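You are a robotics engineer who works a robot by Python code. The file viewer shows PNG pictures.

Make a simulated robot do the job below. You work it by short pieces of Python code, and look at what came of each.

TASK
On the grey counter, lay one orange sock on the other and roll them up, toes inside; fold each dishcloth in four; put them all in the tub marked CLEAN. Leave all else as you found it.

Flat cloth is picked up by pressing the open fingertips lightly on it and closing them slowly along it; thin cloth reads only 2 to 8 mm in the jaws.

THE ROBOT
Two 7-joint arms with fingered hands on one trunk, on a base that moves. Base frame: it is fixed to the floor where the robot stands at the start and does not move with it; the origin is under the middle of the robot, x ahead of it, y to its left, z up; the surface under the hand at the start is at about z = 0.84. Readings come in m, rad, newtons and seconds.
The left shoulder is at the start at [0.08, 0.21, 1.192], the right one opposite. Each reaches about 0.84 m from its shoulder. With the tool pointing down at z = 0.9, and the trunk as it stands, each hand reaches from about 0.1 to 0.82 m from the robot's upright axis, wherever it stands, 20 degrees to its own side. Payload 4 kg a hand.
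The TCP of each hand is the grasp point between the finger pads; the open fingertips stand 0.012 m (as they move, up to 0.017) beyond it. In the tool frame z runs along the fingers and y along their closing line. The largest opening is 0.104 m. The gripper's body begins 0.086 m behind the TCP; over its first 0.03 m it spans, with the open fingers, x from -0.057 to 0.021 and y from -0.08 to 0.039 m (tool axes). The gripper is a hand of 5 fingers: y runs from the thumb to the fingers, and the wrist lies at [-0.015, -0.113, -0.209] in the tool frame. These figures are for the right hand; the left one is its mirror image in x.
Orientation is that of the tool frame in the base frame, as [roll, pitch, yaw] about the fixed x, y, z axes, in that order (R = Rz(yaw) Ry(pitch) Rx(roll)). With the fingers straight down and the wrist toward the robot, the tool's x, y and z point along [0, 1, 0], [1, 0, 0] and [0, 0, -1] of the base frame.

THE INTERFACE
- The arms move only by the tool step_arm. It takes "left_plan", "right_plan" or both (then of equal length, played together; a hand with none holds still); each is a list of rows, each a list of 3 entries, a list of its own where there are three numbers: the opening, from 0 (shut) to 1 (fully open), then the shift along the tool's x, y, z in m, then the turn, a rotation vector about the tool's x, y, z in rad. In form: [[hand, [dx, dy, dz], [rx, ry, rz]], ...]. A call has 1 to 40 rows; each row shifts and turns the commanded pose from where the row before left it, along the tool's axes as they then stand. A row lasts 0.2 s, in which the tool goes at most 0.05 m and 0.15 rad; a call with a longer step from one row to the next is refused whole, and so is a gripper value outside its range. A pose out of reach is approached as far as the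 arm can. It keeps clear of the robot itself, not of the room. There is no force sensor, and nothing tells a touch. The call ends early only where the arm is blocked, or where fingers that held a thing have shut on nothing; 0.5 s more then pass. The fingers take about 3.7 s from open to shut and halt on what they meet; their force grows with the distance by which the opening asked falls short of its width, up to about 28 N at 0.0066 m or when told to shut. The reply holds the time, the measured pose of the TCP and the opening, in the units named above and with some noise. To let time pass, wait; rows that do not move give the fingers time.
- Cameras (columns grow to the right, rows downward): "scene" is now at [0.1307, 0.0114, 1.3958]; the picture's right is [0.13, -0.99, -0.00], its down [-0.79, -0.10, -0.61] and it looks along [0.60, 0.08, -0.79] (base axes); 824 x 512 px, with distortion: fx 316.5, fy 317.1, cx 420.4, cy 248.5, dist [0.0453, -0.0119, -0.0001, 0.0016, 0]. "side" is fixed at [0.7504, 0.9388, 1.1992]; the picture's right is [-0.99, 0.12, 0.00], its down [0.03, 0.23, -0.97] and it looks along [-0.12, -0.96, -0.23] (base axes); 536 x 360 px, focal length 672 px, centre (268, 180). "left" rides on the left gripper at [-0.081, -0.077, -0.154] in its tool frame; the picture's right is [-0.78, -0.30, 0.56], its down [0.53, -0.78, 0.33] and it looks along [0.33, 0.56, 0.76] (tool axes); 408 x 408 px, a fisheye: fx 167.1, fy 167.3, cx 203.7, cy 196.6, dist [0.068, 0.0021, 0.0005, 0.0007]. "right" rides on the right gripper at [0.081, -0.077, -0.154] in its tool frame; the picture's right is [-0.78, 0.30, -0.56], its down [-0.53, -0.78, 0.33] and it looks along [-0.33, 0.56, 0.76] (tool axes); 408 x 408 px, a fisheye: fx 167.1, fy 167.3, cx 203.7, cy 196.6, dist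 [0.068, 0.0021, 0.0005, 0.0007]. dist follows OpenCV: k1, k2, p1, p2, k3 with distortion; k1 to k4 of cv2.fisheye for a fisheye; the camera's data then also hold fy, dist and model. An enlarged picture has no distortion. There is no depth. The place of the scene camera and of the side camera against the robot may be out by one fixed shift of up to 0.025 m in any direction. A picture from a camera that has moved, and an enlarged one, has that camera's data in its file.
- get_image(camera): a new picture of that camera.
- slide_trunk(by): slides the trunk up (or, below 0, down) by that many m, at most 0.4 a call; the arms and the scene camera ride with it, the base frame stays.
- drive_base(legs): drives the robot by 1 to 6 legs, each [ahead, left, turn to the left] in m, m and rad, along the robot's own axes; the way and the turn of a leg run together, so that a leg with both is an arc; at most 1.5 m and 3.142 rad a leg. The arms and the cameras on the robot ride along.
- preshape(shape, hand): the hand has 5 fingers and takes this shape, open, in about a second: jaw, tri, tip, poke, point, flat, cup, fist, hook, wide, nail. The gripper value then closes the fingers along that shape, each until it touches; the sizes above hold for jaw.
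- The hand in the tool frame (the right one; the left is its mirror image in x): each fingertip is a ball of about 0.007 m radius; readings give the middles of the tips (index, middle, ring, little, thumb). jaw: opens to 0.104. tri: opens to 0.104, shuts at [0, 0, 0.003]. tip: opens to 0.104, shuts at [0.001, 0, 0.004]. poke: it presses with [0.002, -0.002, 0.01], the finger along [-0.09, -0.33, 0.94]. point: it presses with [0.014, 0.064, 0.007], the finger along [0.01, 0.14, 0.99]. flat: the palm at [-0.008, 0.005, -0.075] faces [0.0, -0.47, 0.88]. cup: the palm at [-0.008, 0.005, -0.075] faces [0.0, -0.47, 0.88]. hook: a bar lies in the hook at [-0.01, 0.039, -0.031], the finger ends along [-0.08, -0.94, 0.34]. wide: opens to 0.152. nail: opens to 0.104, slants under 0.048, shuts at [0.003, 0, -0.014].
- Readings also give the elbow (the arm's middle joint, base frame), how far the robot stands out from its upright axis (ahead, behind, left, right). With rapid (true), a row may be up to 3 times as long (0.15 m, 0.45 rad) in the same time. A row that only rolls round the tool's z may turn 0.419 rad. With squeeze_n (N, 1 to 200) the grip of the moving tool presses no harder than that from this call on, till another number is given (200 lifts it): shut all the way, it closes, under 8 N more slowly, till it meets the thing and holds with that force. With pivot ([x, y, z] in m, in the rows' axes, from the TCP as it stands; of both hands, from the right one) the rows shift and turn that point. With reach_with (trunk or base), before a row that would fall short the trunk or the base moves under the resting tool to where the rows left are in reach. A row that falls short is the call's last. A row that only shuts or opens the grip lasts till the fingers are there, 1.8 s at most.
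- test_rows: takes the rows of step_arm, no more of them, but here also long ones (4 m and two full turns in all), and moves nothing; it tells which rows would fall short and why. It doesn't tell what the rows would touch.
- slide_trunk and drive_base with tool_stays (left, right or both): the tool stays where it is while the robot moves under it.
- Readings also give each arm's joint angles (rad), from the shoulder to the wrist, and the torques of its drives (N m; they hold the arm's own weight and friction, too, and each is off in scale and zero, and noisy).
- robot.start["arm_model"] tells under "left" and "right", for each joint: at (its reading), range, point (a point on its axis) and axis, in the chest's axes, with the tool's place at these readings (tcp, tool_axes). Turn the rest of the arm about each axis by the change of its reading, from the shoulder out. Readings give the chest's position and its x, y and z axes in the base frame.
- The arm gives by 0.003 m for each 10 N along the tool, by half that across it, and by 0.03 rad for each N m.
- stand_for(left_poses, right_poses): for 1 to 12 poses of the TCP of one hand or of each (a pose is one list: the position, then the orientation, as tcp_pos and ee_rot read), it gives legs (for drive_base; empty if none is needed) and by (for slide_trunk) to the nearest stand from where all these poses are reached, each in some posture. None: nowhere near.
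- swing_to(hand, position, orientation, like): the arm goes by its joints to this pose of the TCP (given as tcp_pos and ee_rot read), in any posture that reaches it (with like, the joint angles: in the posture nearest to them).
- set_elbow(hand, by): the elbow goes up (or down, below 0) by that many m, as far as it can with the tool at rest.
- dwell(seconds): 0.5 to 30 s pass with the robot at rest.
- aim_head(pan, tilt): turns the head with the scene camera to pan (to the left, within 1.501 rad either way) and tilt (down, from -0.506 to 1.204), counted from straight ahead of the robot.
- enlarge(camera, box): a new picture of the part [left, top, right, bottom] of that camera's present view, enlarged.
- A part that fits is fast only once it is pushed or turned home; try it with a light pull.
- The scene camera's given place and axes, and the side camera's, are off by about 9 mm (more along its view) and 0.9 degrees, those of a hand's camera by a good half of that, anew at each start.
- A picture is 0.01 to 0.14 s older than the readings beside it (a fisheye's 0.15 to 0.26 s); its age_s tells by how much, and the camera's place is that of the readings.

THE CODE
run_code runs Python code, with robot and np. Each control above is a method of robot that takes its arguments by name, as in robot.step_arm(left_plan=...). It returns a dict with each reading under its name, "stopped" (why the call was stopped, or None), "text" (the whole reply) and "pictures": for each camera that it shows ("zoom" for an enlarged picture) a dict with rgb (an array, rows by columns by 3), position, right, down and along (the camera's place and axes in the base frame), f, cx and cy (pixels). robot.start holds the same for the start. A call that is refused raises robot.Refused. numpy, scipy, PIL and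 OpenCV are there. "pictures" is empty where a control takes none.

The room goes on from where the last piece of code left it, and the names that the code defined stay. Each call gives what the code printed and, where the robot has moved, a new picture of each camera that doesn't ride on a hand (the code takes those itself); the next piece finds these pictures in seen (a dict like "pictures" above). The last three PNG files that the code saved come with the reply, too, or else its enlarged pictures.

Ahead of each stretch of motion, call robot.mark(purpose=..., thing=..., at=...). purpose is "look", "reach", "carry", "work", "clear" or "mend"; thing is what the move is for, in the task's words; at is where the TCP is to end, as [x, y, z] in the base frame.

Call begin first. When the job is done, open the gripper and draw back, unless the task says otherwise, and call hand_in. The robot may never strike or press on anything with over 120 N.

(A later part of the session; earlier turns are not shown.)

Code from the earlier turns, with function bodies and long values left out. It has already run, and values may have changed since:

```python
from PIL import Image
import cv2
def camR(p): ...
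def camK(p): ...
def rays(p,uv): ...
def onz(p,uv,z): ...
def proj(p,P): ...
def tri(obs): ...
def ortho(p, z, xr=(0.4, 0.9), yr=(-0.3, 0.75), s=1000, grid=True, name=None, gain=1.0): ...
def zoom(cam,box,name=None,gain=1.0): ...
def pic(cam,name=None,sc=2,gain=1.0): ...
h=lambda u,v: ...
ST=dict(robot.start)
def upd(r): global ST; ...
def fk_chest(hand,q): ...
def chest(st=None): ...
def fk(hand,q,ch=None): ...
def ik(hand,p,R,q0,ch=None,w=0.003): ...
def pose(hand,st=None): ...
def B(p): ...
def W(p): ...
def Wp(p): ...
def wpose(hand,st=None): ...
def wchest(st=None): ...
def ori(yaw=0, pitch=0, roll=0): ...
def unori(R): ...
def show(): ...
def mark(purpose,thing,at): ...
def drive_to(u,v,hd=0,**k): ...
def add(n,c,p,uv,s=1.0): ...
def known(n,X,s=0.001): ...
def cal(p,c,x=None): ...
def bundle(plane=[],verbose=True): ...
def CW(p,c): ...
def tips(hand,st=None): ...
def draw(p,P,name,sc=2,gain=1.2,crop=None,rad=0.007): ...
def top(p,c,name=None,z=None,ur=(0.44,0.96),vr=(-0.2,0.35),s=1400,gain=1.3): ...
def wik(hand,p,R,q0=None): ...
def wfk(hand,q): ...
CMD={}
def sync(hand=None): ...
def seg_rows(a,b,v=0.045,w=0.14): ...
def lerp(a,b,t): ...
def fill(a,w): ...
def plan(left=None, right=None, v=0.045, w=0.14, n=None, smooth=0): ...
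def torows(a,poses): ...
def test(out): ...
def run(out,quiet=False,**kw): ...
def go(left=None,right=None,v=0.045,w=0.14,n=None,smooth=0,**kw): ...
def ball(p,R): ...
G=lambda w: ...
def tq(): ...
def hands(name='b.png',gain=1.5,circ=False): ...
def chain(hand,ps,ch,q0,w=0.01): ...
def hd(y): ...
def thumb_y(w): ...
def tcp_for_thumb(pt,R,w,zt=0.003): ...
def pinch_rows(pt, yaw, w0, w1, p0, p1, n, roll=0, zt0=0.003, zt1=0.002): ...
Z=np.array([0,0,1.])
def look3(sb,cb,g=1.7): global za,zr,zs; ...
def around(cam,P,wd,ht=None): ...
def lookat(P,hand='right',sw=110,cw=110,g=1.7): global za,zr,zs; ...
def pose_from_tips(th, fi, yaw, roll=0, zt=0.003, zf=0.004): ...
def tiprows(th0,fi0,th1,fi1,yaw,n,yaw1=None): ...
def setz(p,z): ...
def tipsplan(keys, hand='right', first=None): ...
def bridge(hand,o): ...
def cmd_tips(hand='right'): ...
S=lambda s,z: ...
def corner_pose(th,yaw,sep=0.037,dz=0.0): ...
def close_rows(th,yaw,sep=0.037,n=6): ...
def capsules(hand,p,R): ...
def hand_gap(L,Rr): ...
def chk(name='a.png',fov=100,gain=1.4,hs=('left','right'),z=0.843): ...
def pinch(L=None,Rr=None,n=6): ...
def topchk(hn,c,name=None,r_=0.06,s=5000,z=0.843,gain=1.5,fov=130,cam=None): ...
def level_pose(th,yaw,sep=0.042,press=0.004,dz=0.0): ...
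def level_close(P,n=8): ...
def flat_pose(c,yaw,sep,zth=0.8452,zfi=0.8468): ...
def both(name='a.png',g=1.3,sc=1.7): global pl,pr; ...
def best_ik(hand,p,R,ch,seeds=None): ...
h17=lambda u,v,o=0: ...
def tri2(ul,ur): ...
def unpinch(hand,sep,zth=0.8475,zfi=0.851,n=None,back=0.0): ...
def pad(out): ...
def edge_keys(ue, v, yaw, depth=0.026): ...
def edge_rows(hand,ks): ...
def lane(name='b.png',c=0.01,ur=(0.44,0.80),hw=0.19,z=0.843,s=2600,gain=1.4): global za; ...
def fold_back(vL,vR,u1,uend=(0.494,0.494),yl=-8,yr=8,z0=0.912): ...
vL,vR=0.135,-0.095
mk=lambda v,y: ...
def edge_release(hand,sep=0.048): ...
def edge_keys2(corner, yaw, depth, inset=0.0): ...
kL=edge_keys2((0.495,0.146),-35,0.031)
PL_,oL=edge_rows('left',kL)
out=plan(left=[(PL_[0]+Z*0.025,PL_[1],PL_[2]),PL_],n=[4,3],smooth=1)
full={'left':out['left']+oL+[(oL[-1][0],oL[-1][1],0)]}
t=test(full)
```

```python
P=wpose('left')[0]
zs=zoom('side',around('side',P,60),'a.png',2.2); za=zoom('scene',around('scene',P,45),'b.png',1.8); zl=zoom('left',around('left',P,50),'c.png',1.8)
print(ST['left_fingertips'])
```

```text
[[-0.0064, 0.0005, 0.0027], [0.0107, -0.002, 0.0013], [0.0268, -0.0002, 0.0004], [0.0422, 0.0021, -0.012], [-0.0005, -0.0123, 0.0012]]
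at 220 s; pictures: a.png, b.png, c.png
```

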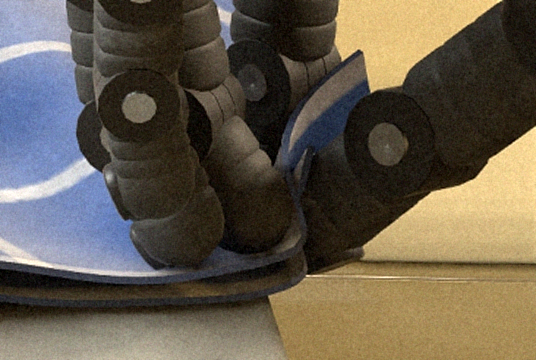

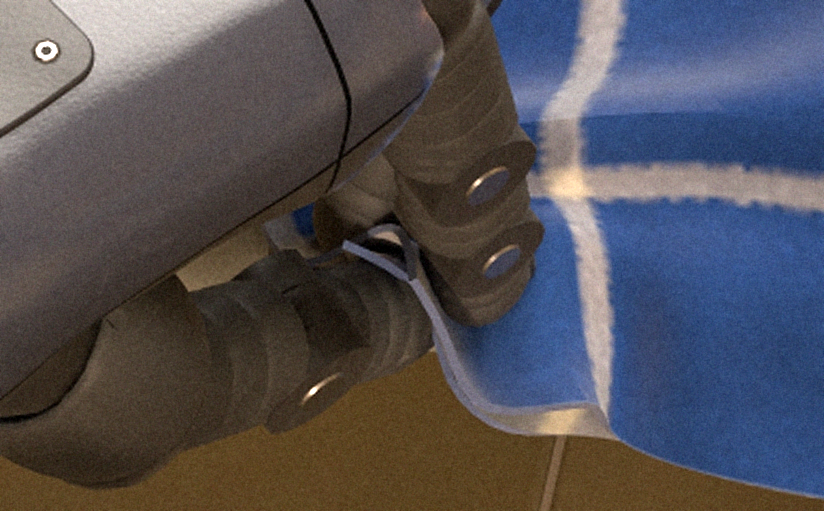

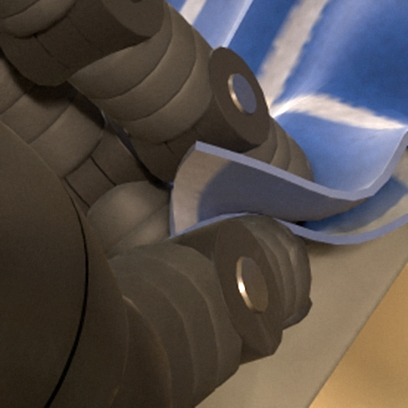

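```python
def capsules(hand,p,R):
    sx=1 if hand=='right' else -1
    f=lambda v: p+R@(np.array(v)*[sx,1,1])
    C=[]
    for x in(0.008,-0.011,-0.028,-0.045):
        C+=[(f([x,0.009,0.002 if x>-0.04 else -0.012]),f([x,0.036,-0.035]),0.011),(f([x,0.036,-0.035]),f([x,0.022,-0.098]),0.013)]
    for x in(0.003,-0.035): C.append((f([x,0.015,-0.10]),f([x*0.6-0.005,-0.055,-0.135]),0.022))
    return C+[(f([0,-0.008,0]),f([0,-0.035,-0.035]),0.011),(f([0,-0.035,-0.035]),f([0,-0.045,-0.10]),0.018),(f([-0.015,-0.065,-0.145]),f([-0.015,-0.085,-0.172]),0.04),(f([-0.015,-0.105,-0.2]),f([-0.015,-0.16,-0.25]),0.055),(f([0.088,-0.085,-0.165]),f([0.02,-0.1,-0.19]),0.025)]
yR=100; dR=hd(yR)
endpt=np.array([0.556,0.191,0])
def loop_keys(endpt,yaw):
    d=hd(yaw)
    return [(setz(endpt-d*0.036,0.8485),setz(endpt+d*0.014,0.8468),yaw,0),(setz(endpt-d*0.033,0.8485),setz(endpt-d*0.014,0.8475),yaw,7)]
kR=loop_keys(endpt,yR); PR_=pose_from_tips(*kR[0][:3]); oR=tipsplan(kR)
for Lp in[CMD['left'],(CMD['left'][0]+Z*0.004,ori(-35,-20,-12)),(CMD['left'][0]+Z*0.004,ori(-35,-20,12))]:
    print(hand_gap(Lp,PR_),hand_gap(Lp,oR[-1]))
print(PR_[0],unori(PR_[1]),oR[-1][0],unori(oR[-1][1]))
for t,yl,pl_,yr,pr_ in[(0.25,-55,-10,100,0),(0.5,-75,0,100,-8),(0.75,-95,12,105,-15),(1,-115,25,110,-25)]:
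    a=np.pi*t; zz=0.853+0.1*np.sin(a)
    Lp=(np.array([0.479+0.02*t,0.046+0.112*np.cos(a),zz]),ori(yl,pl_)); Rp=(np.array([0.56+0.033*t,0.056+0.111*np.cos(a),zz]),ori(yr,pr_))
    print(t,hand_gap(Lp,Rp),best_ik('left',Lp[0],Lp[1],wchest())[::2],best_ik('right',Rp[0],Rp[1],wchest())[::2])
```

```text
0.012 0.005
0.002 -0.002
0.019 0.012
[0.5578 0.1807 0.8511] [100.       0.8021  -0.    ] [0.56   0.1684 0.8515] [100.      0.148   0.   ]
0.25 0.003 (6.590571167546247e-05, np.float64(0.5497208902909407)) (0.00012408172121277638, np.float64(0.8726264796779097))
0.5 0.005 (3.1468093570769444e-05, np.float64(0.7753498789108983)) (0.00010740602545801828, np.float64(0.7701006079292274))
0.75 0.019 (7.414722088038681e-05, np.float64(0.8560025553812978)) (0.00012357583442536331, np.float64(0.5828023905419795))
1 0.043 (0.0001010422036207836, np.float64(0.7803014908909076)) (0.00027618911721393954, np.float64(0.2539165109063869))
at 220 s; pictures: none, as the robot has not moved
```

```python
mark('reach','blue dishcloth',PR_[0])
Lp=(CMD['left'][0]+Z*0.006,ori(-35,-18,12),0)
out=plan(left=[Lp,Lp,Lp],right=[([0.585,0.15,0.93],ori(98,0),PR_[2]),(PR_[0]+Z*0.028+[0.004,0,0],PR_[1],PR_[2]),PR_],n=[8,3,3],smooth=1)
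print(min(hand_gap(a,b) for a,b in zip(out['left'],out['right'])))
t=test(out);print(t)
if t.startswith('every'):
    r=run(out); print(tips('right')[[0,1,4]])
    P=wpose('right')[0]
    zs=zoom('side',around('side',P,100),'a.png',2.0); za=zoom('scene',around('scene',P,70),'b.png',1.8); zr=zoom('right',around('right',P,110),'c.png',1.8)
```

```text
0.018
every row is in reach
left fingertips at the last pose, as now bent (base frame): [[0.494, 0.084, 0.851], [0.502, 0.1, 0.854], [0.515, 0.11, 0.861], [0.52, 0.12, 0.875], [0.489, 0.095, 0.851]]
right fingertips at the last pose, as now bent (base frame): [[0.572, 0.123, 0.847], [0.589, 0.124, 0.847], [0.606, 0.125, 0.851], [0.62, 0.127, 0.863], [0.58, 0.074, 0.849]]
left at [0.4787 0.1601 0.8558] [-35.  -17.9  11.9] err mm [0.5 2.4 0.3] rot 0.002 w 0.0 q [ 1.72  0.78 -2.43  1.96 -0.16 -0.48  0.55]
right at [0.5582 0.1827 0.8527] [99.9  0.7  0.1] err mm [0.3 2.  1.6] rot 0.003 w 0.035 q [-0.19  1.1  -1.4   0.69  1.72 -0.95 -1.11]
[[0.5472 0.2062 0.8492]
 [0.5641 0.2088 0.8483]
 [0.5616 0.1585 0.8505]]
at 223 s; pictures: scene, side, a.png, b.png, c.png
```

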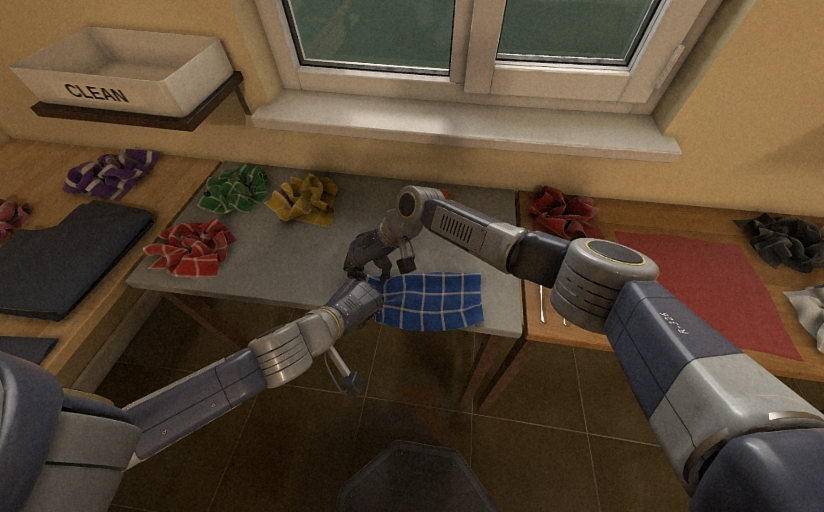

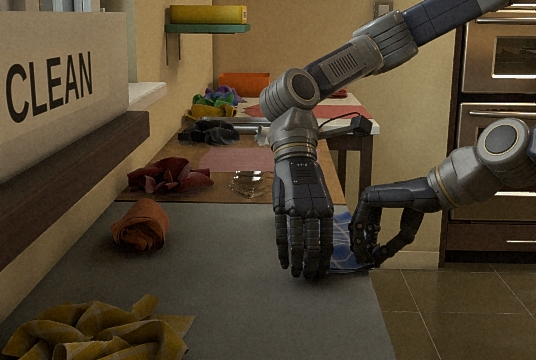

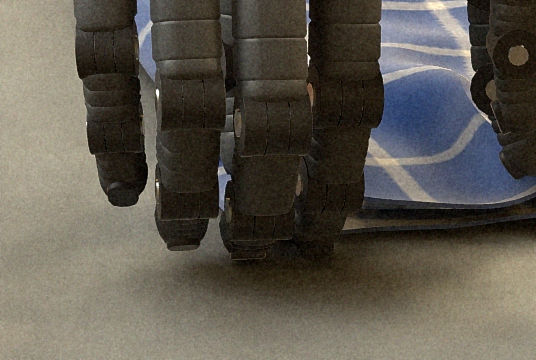

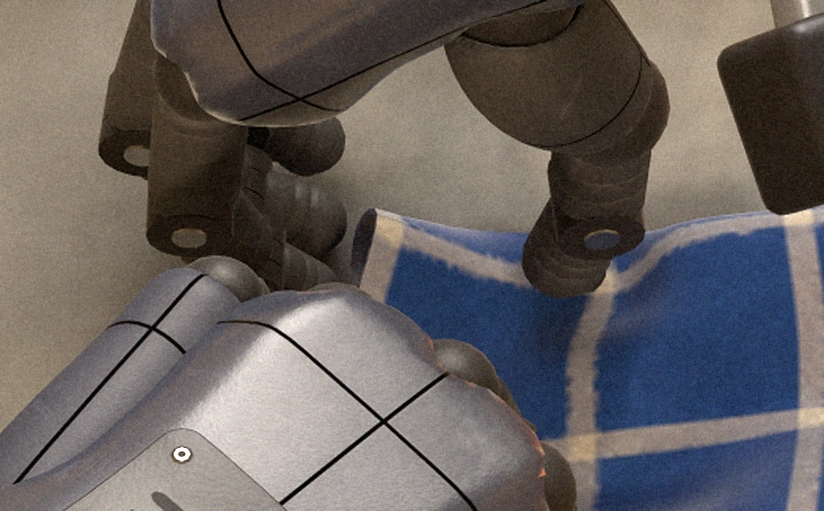

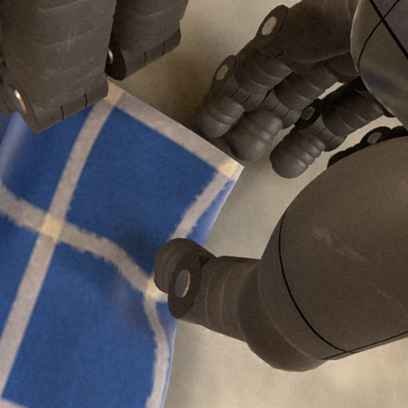

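```python
r=run({'right':oR+[(oR[-1][0]+Z*0.001,oR[-1][1],0)]}); print(tips('right')[[0,1,4]])
P=wpose('right')[0]
zs=zoom('side',around('side',P,100),'a.png',2.0); za=zoom('scene',around('scene',P,60),'b.png',1.8); zr=zoom('right',around('right',P,90),'c.png',1.8)
```

```text
right at [0.5604 0.1703 0.8521] [99.9  0.2  0.1] err mm [ 0.4  1.9 -0.4] rot 0.003 w 0.0051 q [-0.14  1.1  -1.44  0.72  1.75 -0.94 -1.12]
[[0.5496 0.177  0.8487]
 [0.5698 0.1774 0.8513]
 [0.5594 0.1776 0.8576]]
at 225 s; pictures: scene, side, a.png, b.png, c.png
```

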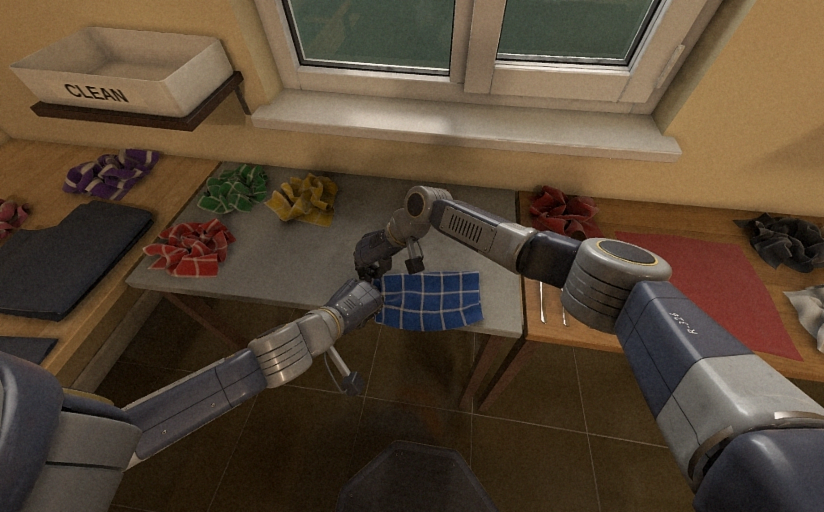

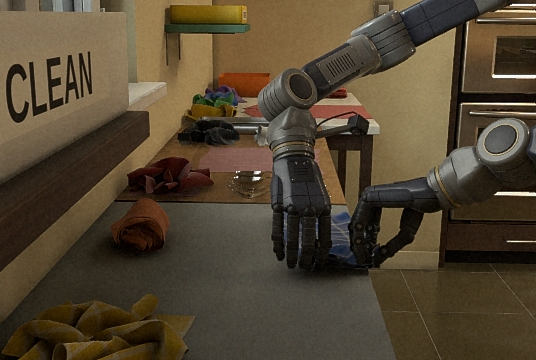

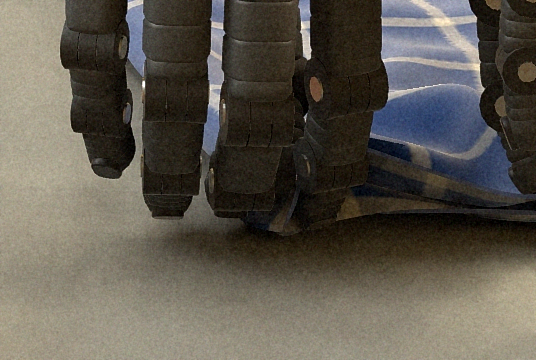

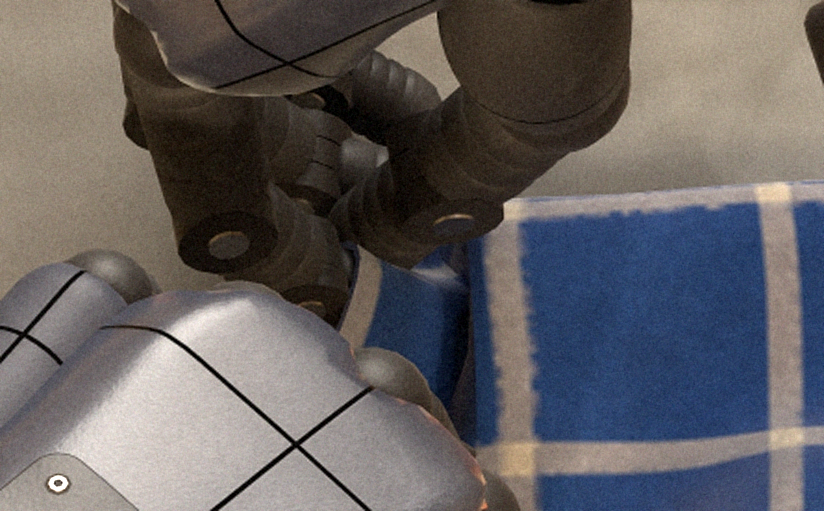

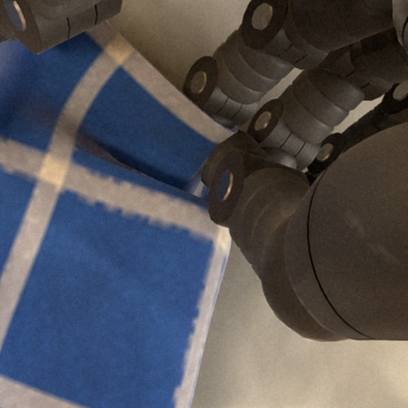

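```python
def flip_path(L0,R0,L1,R1,angsL,angsR,ts,hgt=0.102):
    o={'left':[],'right':[]}
    for t in ts:
        a=np.pi*t; f=(1-np.cos(a))/2
        for hn,p0,p1,an in(('left',L0,L1,angsL),('right',R0,R1,angsR)):
            p=np.array(p0)*(1-f)+np.array(p1)*f+Z*hgt*np.sin(a)
            e=[np.interp(t,np.linspace(0,1,len(an)),[x[i] for x in an]) for i in range(3)]
            o[hn].append((p,ori(*e),0))
    return o
L1_=np.array([0.499,-0.062,0.862]);R1_=np.array([0.595,-0.058,0.864])
aL=[(-35,-18,12),(-52,-10,12),(-72,0,10),(-92,12,6),(-112,22,0)]; aR=[(100,0,0),(102,-3,0),(104,-10,0),(106,-16,0),(108,-22,0)]
fp=flip_path(CMD['left'][0],CMD['right'][0],L1_,R1_,aL,aR,np.linspace(0,0.88,17)[1:])
print([hand_gap(a,b) for a,b in zip(fp['left'],fp['right'])])
mark('work','blue dishcloth',R1_)
t=test(fp);print(t)
if t.startswith('every'):
    r=run(fp); lane(ur=(0.44,0.70),c=0.0,hw=0.16); zs=zoom('side',[230,160,410,281],'a.png',1.6); chk('c.png',z=None,fov=170)
```

```text
[np.float64(0.011), np.float64(0.012), np.float64(0.014), np.float64(0.015), np.float64(0.014), np.float64(0.014), np.float64(0.014), np.float64(0.015), np.float64(0.016), np.float64(0.018), np.float64(0.02), np.float64(0.023), np.float64(0.025), np.float64(0.028), np.float64(0.031), np.float64(0.034)]
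every row is in reach
left fingertips at the last pose, as now bent (base frame): [[0.481, -0.122, 0.896], [0.498, -0.124, 0.899], [0.512, -0.134, 0.9], [0.523, -0.144, 0.912], [0.489, -0.113, 0.901]]
right fingertips at the last pose, as now bent (base frame): [[0.571, -0.126, 0.901], [0.591, -0.128, 0.902], [0.608, -0.125, 0.903], [0.623, -0.125, 0.915], [0.58, -0.128, 0.909]]
left at [ 0.4997 -0.0533  0.8991] [-102.4   17.2    2.9] err mm [ 1.5  1.  -0.2] rot 0.0 w 0.0 q [ 0.04  1.52 -2.02  1.34  1.8  -0.81 -0.61]
right at [ 0.5945 -0.0499  0.9013] [107.1 -19.1   0.1] err mm [0.7 0.1 0.2] rot 0.003 w 0.0014 q [ 0.43  1.03 -1.26  0.76  1.97 -1.46 -1.73]
at 230 s; pictures: scene, side, b.png, a.png, c.png
```

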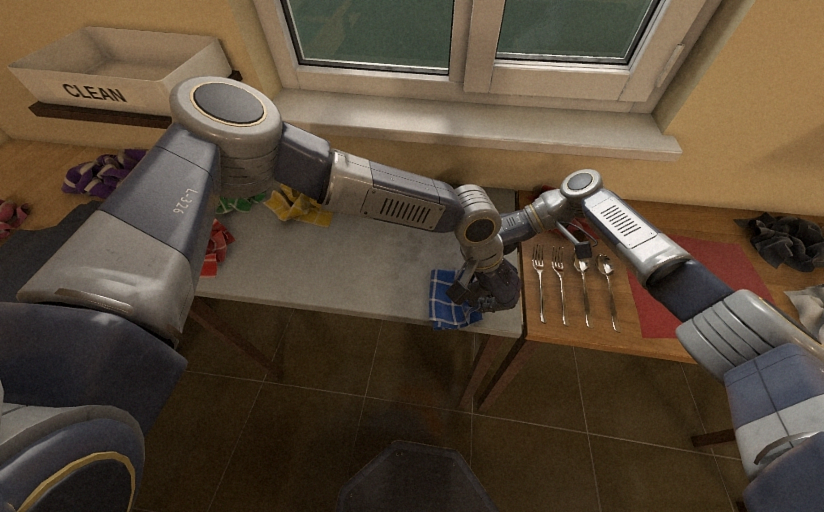

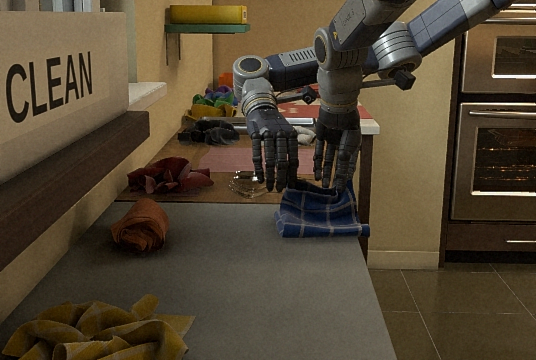

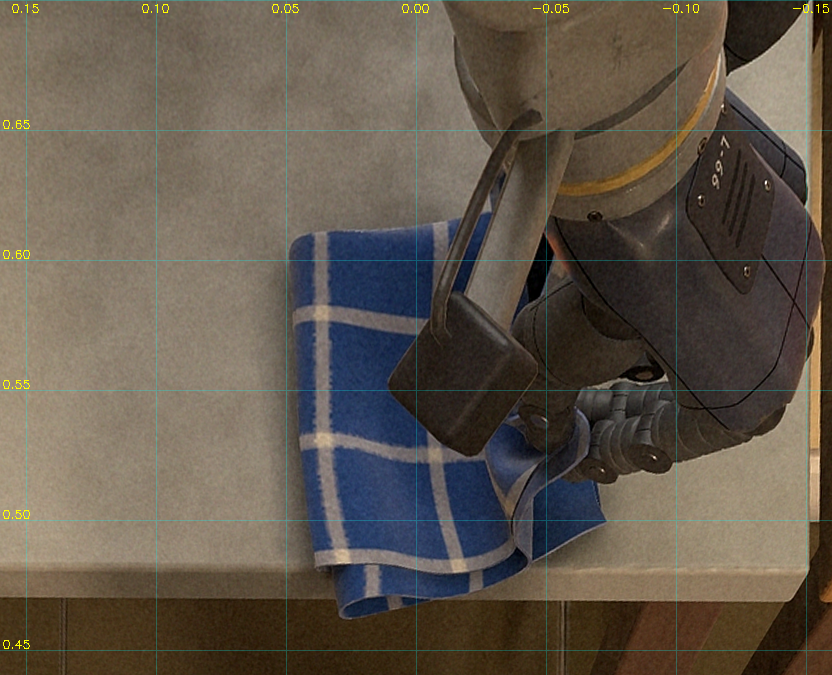

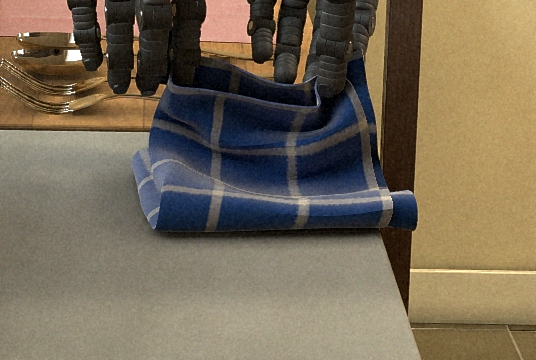

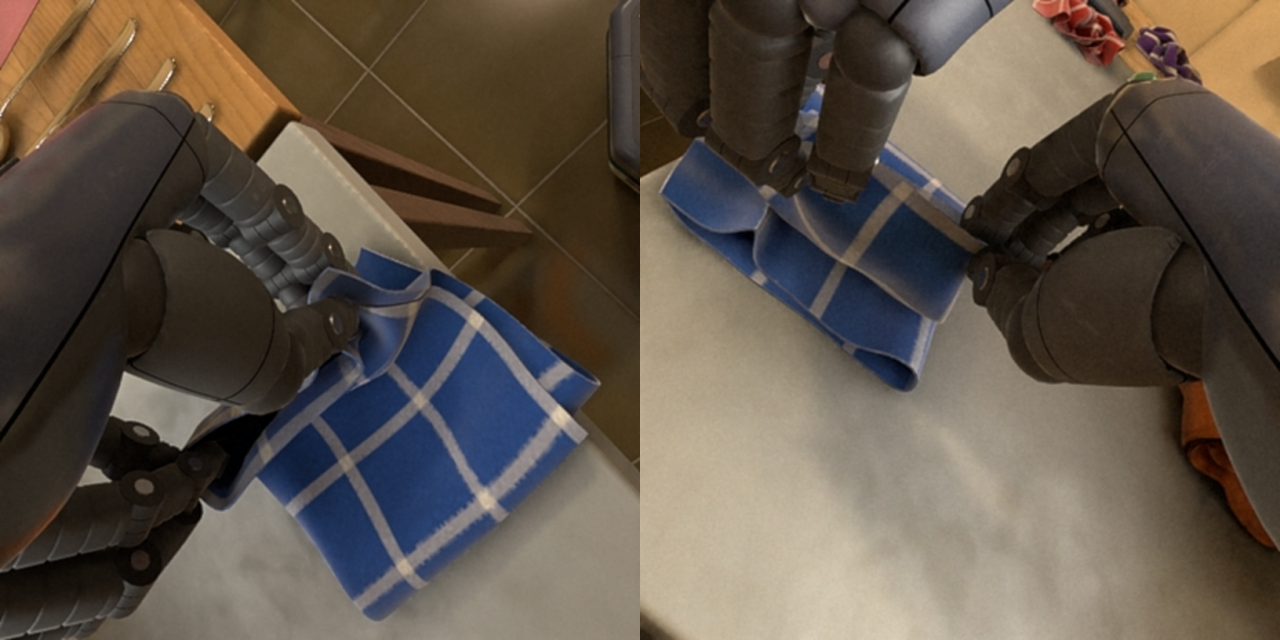

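```python
Image.fromarray(np.hstack([topchk('left',[0.53,-0.04,0],r_=0.09,s=3600,fov=190,z=0.847),topchk('right',[0.56,-0.05,0],r_=0.09,s=3600,fov=190,z=0.847)])).save('a.png')
```

```text
at 230 s; pictures: a.png
```

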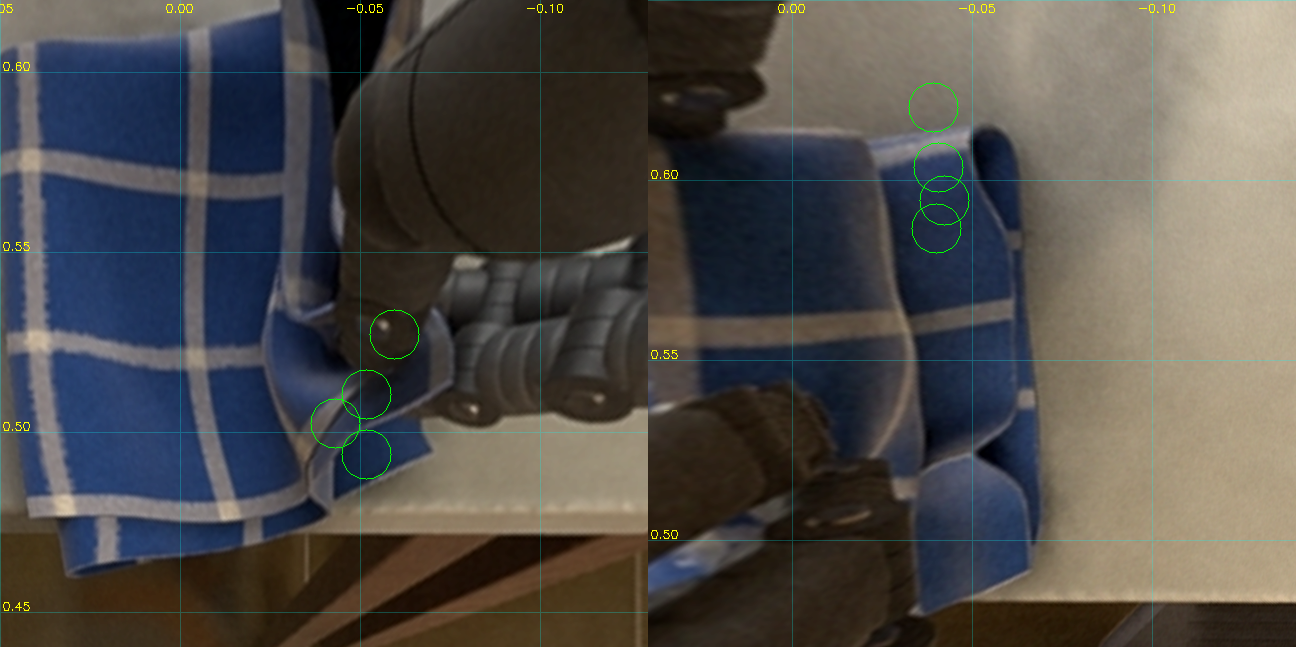

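```python
r=go(left=[([0.502,-0.045,0.868],ori(-112,22,0),None)],right=[([0.599,-0.044,0.868],ori(108,-22,0),None)],n=[3],quiet=True)
def flip_release(hand,under,sep=0.05,zt=0.860,zu=0.862):
    p,R,g=CMD[hand]; yaw=unori(R)[0]; d=hd(yaw); th,fi=cmd_tips(hand)
    if under=='fingers': k=[(th,fi,yaw,0),(setz(th,zt+0.003),setz(th+d*0.026,zu),yaw,3),(setz(th,zt),setz(th+d*sep,zu),yaw,5)]
    else: k=[(th,fi,yaw,0),(setz(fi-d*0.026,zu),setz(fi,zt+0.003),yaw,3),(setz(fi-d*sep,zu),setz(fi,zt),yaw,5)]
    return bridge(hand,tipsplan(k))
out=pad({'left':flip_release('left','fingers'),'right':flip_release('right','thumb')})
print(min(hand_gap(a,b) for a,b in zip(out['left'],out['right'])))
r=run(out,quiet=True)
mark('clear','blue dishcloth',[0.52,0.2,0.97])
out=plan(left=[(CMD['left'][0]+Z*0.03,None,None),([0.50,0.08,0.95],ori(-70,0),None),([0.54,0.30,0.98],ori(-25,0),G(0.045))],right=[(CMD['right'][0]+Z*0.03,None,None),([0.64,-0.07,0.94],ori(90,0),None),([0.68,-0.02,0.98],ori(50,0),G(0.045))],n=[2,5,6],smooth=1)
print(min(hand_gap(a,b) for a,b in zip(out['left'],out['right'])))
r=run(out)
lane(ur=(0.44,0.68),c=0.0,hw=0.13,s=3500); zs=zoom('side',[250,180,400,281],'a.png',1.6)
```

```text
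0.017
0.019
left at [0.5406 0.3019 0.9802] [-24.9   0.2   0.1] err mm [0.6 1.9 0.2] rot 0.004 w 0.045 q [ 1.28  1.76 -2.04  1.86  1.49 -0.43  0.2 ]
right at [ 0.6803 -0.0185  0.9801] [50.1  0.2  0. ] err mm [0.3 1.5 0.1] rot 0.004 w 0.043 q [ 0.44  1.33 -1.52  1.2   1.42 -0.89 -0.15]
at 238 s; pictures: scene, side, b.png, a.png
```

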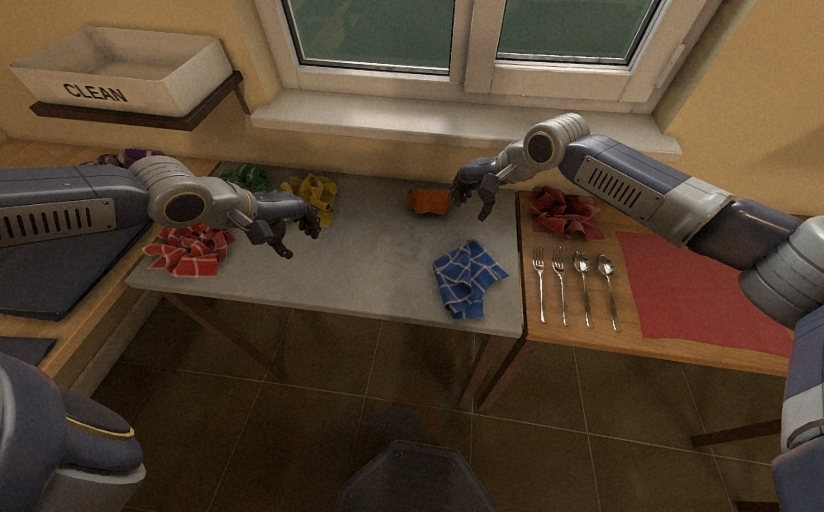

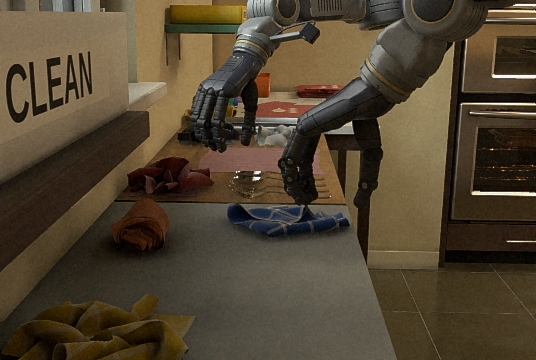

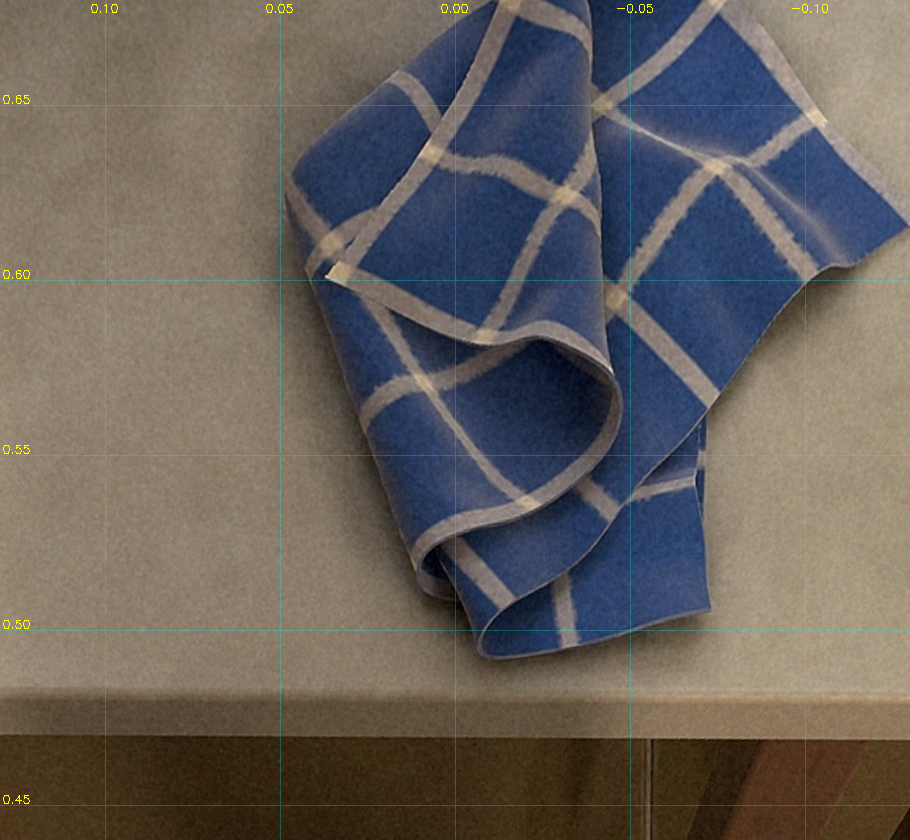

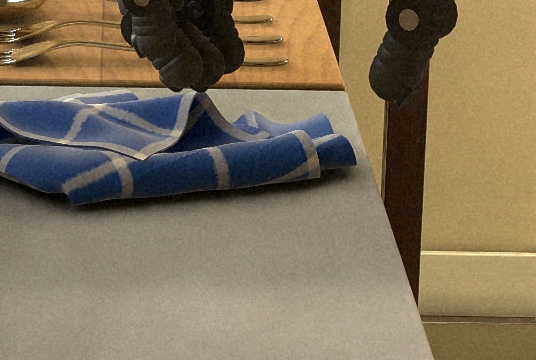

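```python
lane('a.png',ur=(0.46,0.76),c=-0.03,hw=0.15,s=3300,z=0.848)
zr=zoom('right',around('right',[0.6,-0.03,0.85],200),'b.png',1.4)
zs=zoom('side',[215,180,365,260],'c.png',1.8)
```

```text
at 238 s; pictures: a.png, b.png, c.png
```

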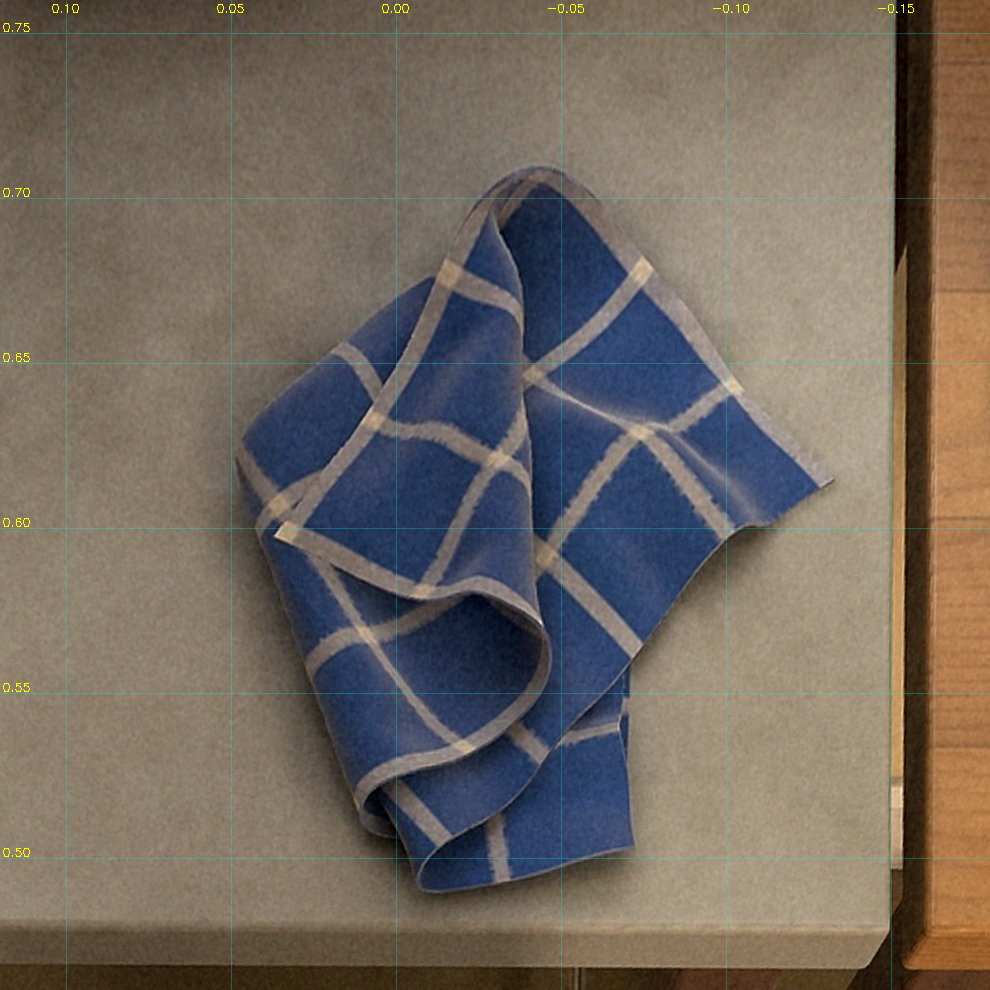

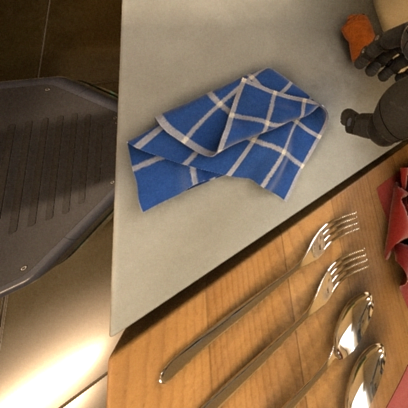

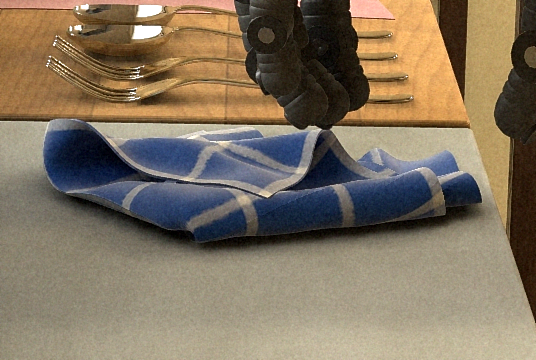

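```python
def s2w(u,v,ur,c,hw,s,z): return np.array([ur[1]-v/s,c+hw-u/s,z])
def viaTop(P,p): return (p,proj(p,P)[0])
zc=CW(za,'scene')
def t3(top_xy,others,ur=(0.46,0.76),c=-0.03,hw=0.15,s=3300,z=0.848):
    return tri([viaTop(s2w(*top_xy,ur,c,hw,s,z),zc)]+others)
print('C',*t3((277,538),[(CW(zs,'side'),(276,197)),(CW(zr,'right'),(246,77))]))
print('B',*t3((833,482),[(CW(zr,'right'),(285,199))]))
print('stripe on C edge',*t3((377,420),[(CW(zs,'side'),(190,178)),(CW(zr,'right'),(280,88))]))
print('stripe on C edge2',*t3((427,592),[(CW(zr,'right'),(232,115))]))
zs2=zoom('side',[262,205,332,250],'a.png',2.0)
zl=zoom('left',around('left',[0.6,0.0,0.85],110),'b.png',1.5)
```

```text
C [0.588  0.0366 0.8627] [0.0009, 0.0039, 0.0042]
B [ 0.6185 -0.1326  0.8398] [0.0019, 0.0019]
stripe on C edge [0.6255 0.0096 0.8626] [0.0042, 0.0034, 0.0066]
stripe on C edge2 [ 0.5725 -0.0077  0.8614] [0.0009, 0.0009]
at 238 s; pictures: a.png, b.png
```

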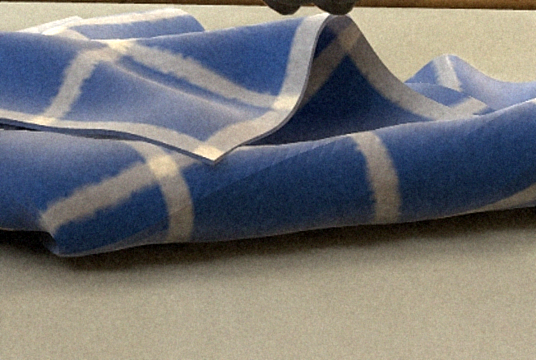

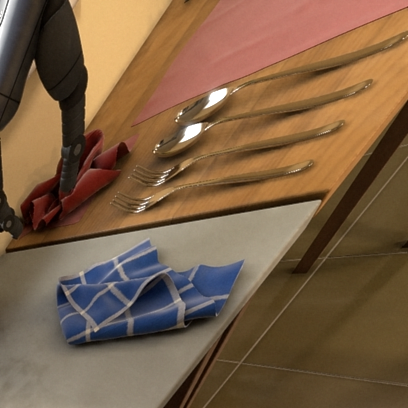

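```python
def top_pinch(th,yaw,sep=0.055,n=11):
    c=np.array([th[0],th[1],0.])+hd(yaw)*sep/2
    P=flat_pose(c,yaw,sep)
    o=[flat_pose(c,yaw,s_,zth=0.8453,zfi=0.8466) for s_ in np.linspace(sep-0.003,0.019,n)]
    o.append((o[-1][0]+Z*0.002,o[-1][1],0)); return P,o
PR_,oR=top_pinch([0.618,-0.118],55,0.052)
Cc=np.array([0.589,0.0365,0]); dC=hd(-72)
kL=[(setz(Cc-dC*0.016,0.8555),setz(Cc+dC*0.031,0.8645),-72,0),(setz(Cc-dC*0.014,0.857),setz(Cc+dC*0.012,0.865),-72,7),(setz(Cc-dC*0.014,0.861),setz(Cc+dC*0.002,0.868),-72,4)]
PL_,oL=edge_rows('left',kL); oL.append((oL[-1][0],oL[-1][1],0))
mark('mend','blue dishcloth',PR_[0])
out=plan(left=[(PL_[0]+Z*0.04,PL_[1],PL_[2]),(PL_[0]+Z*0.008,None,None),PL_],right=[(PR_[0]+Z*0.04,PR_[1],PR_[2]),(PR_[0]+Z*0.008,None,None),PR_],n=[8,2,2],smooth=1)
o2=pad({'left':oL,'right':oR}); full={k:out[k]+o2[k] for k in out}
print(min(hand_gap(a,b) for a,b in zip(full['left'],full['right'])))
t=test(full);print(t)
if t.startswith('every'):
    r=run(full,squeeze_n=200); chk('a.png',z=None,fov=100)
    zs=zoom('side',[240,185,350,260],'c.png',2.0)
```

```text
0.054
every row is in reach
left fingertips at the last pose, as now bent (base frame): [[0.587, -0.069, 0.877], [0.604, -0.066, 0.877], [0.62, -0.062, 0.881], [0.634, -0.056, 0.893], [0.585, -0.015, 0.851]]
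right fingertips at the last pose, as now bent (base frame): [[0.629, -0.161, 0.851], [0.642, -0.172, 0.851], [0.654, -0.183, 0.855], [0.666, -0.193, 0.867], [0.593, -0.209, 0.846]]
STOPPED stopped in row 24 (left hand): the held thing left the tool; the commanded pose is now the measured one
left at [0.5874 0.0444 0.8676] [-72.  -26.4  -0.1] err mm [ 0.6  1.2 -0.3] rot 0.003 w 0.0 q [ 0.8   0.83 -1.62  1.23  2.02 -0.69 -1.42]
time_s: 243.2
left_tcp_pos: [0.5877, -0.0409, 0.8676]
left_ee_rot: [2.681, 0.002, 0.169]
left_gripper_width: 0.0
left_shape: jaw
left_fingertips: [[-0.006, 0.0046, 0.0054], [0.0117, 0.0034, 0.0051], [0.0285, -0.0003, 0.0003], [0.0434, 0.0018, -0.0126], [0.0018, -0.0051, 0.0036]]
left_joint angles: [0.803, 0.827, -1.618, 1.232, 2.021, -0.693, -1.421]
left_joint torques: [0.01, 9.4, 4.3, 4.35, 0.75, 0.14, 0.05]
left_elbow: [0.351, 0.352, 1.07]
right_tcp_pos: [0.6125, -0.1867, 0.8519]
right_ee_rot: [3.037, 0.002, 2.382]
right_gripper_width: 0.0053
right_shape: jaw
right_fingertips: [[0.004, 0.011
right at [ 0.633  -0.0962  0.8519] [54.8 -6.  -0.1] err mm [0.1 0.4 0.3] rot 0.006 w 0.0053 q [ 0.77  0.99 -1.64  1.24  1.47 -0.68 -0.66]
time_s: 243.2
left_tcp_pos: [0.5877, -0.0409, 0.8676]
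left_ee_rot: [2.681, 0.002, 0.169]
left_gripper_width: 0.0
left_shape: jaw
left_fingertips: [[-0.006, 0.0046, 0.0054], [0.0117, 0.0034, 0.0051], [0.0285, -0.0003, 0.0003], [0.0434, 0.0018, -0.0126], [0.0018, -0.0051, 0.0036]]
left_joint angles: [0.803, 0.827, -1.618, 1.232, 2.021, -0.693, -1.421]
left_joint torques: [0.01, 9.4, 4.3, 4.35, 0.75, 0.14, 0.05]
left_elbow: [0.351, 0.352, 1.07]
right_tcp_pos: [0.6125, -0.1867, 0.8519]
right_ee_rot: [3.037, 0.002, 2.382]
right_gripper_width: 0.0053
right_shape: jaw
right_fingertips: [[0.004, 0.011
at 244 s; pictures: scene, side, a.png, c.png
```

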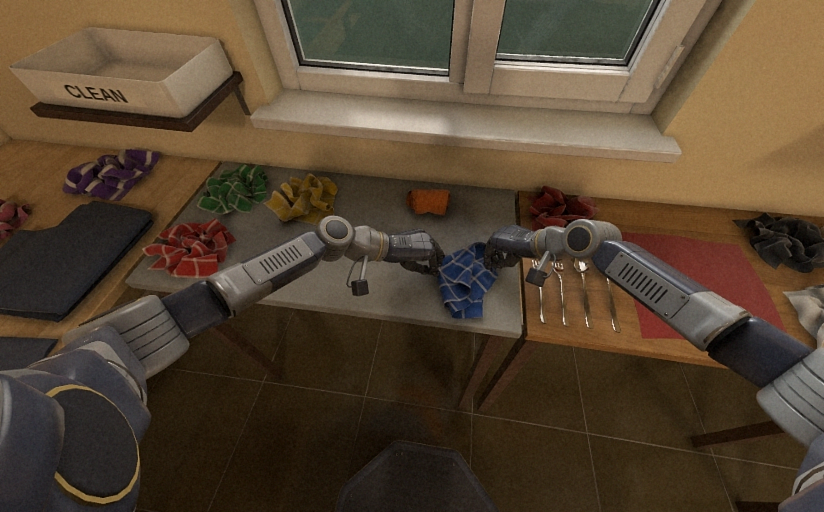

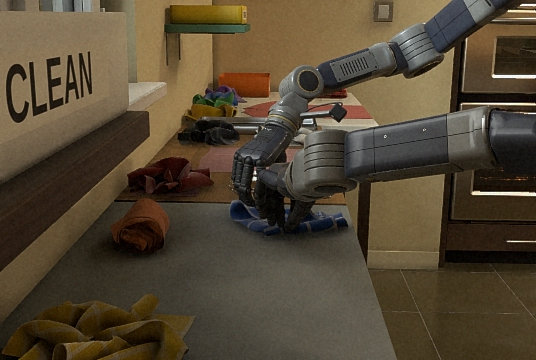

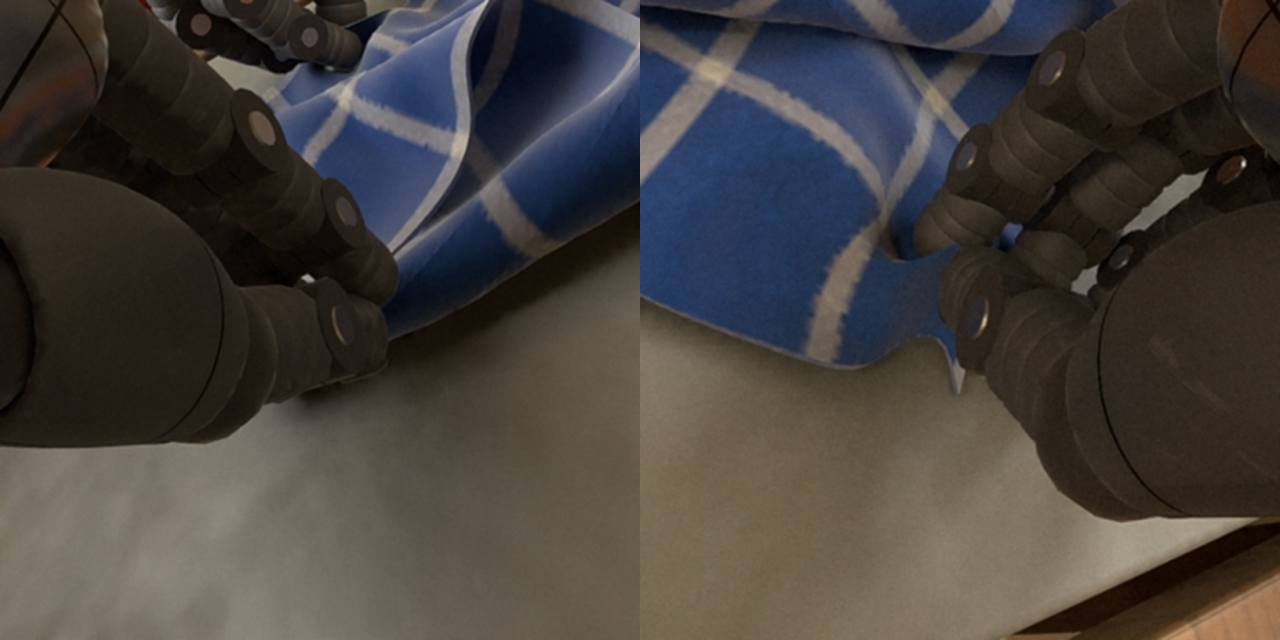

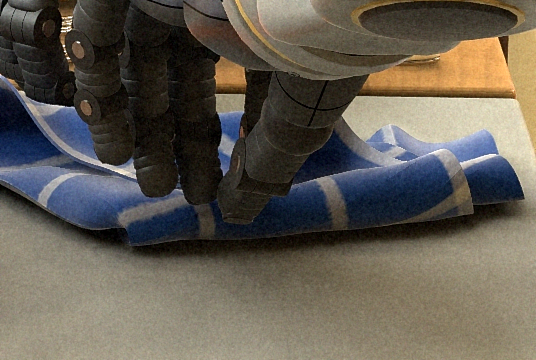

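```python
P=wpose('left')[0]
zs=zoom('side',around('side',P,60),'a.png',2.2); za=zoom('scene',around('scene',P,50),'b.png',1.8); zl=zoom('left',around('left',P,50),'c.png',2.0)
print(CMD['left'][2],CMD['right'][2])
```

```text
0 0
at 246 s; pictures: a.png, b.png, c.png
```

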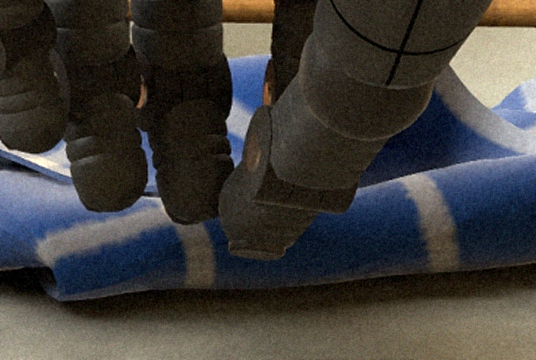

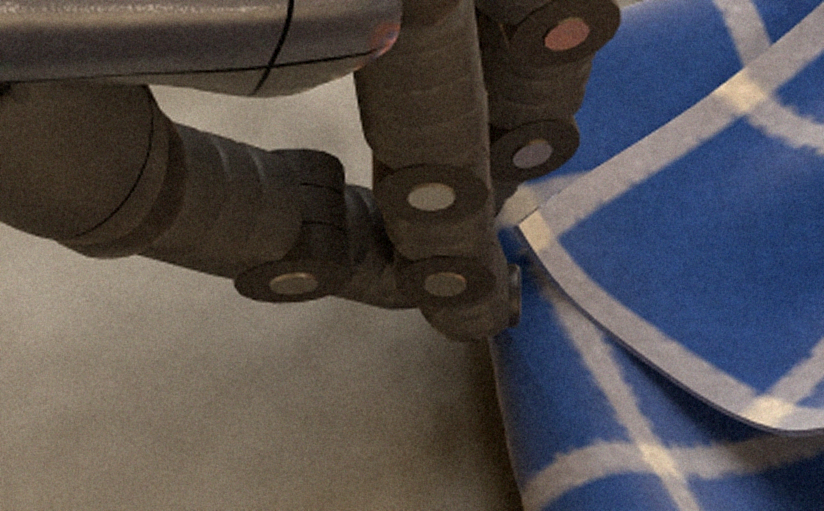

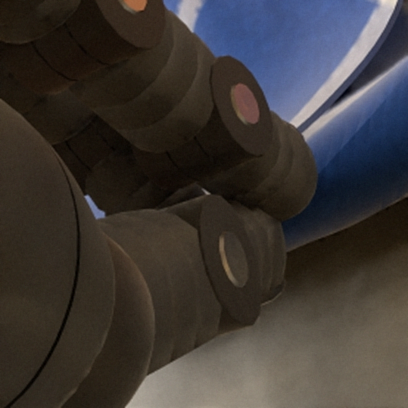

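```python
P=[0.575,-0.01,0.865]
za=zoom('scene',around('scene',P,70),'a.png',1.8); zl=zoom('left',around('left',P,90),'b.png',1.8); zr=zoom('right',around('right',P,110),'c.png',1.8)
```

```text
at 246 s; pictures: a.png, b.png, c.png
```

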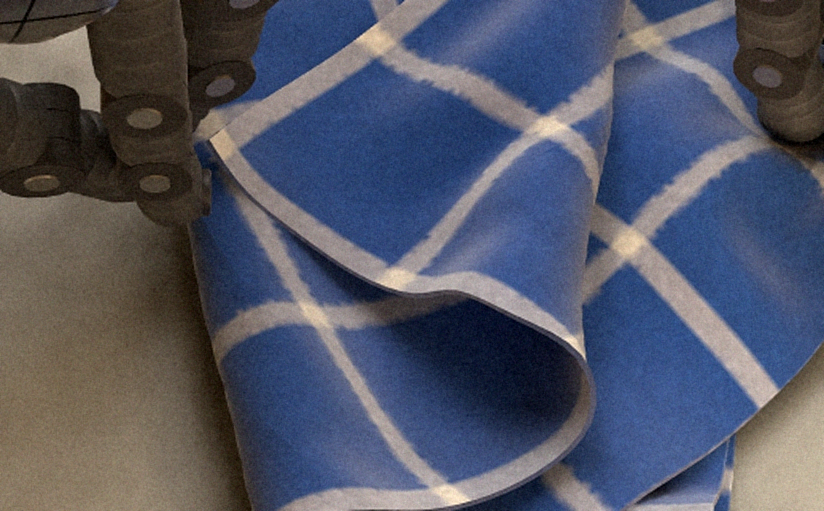

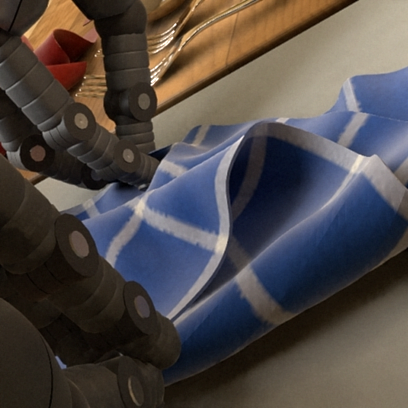

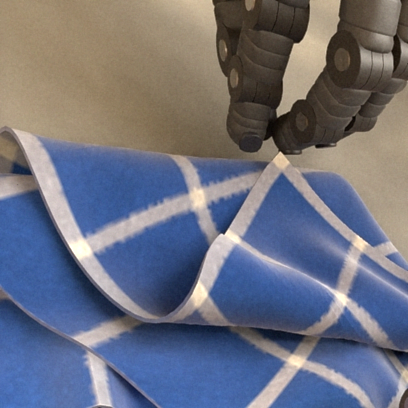

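```python
import inspect
lane('a.png',c=0.0,ur=(0.44,0.80),hw=0.2)
both('b.png')
p=pic('scene'); Image.fromarray(cv2.resize(p['rgb'],None,fx=1.6,fy=1.6,interpolation=cv2.INTER_CUBIC)).save('c.png')
```

```text
at 246 s; pictures: a.png, b.png, c.png
```

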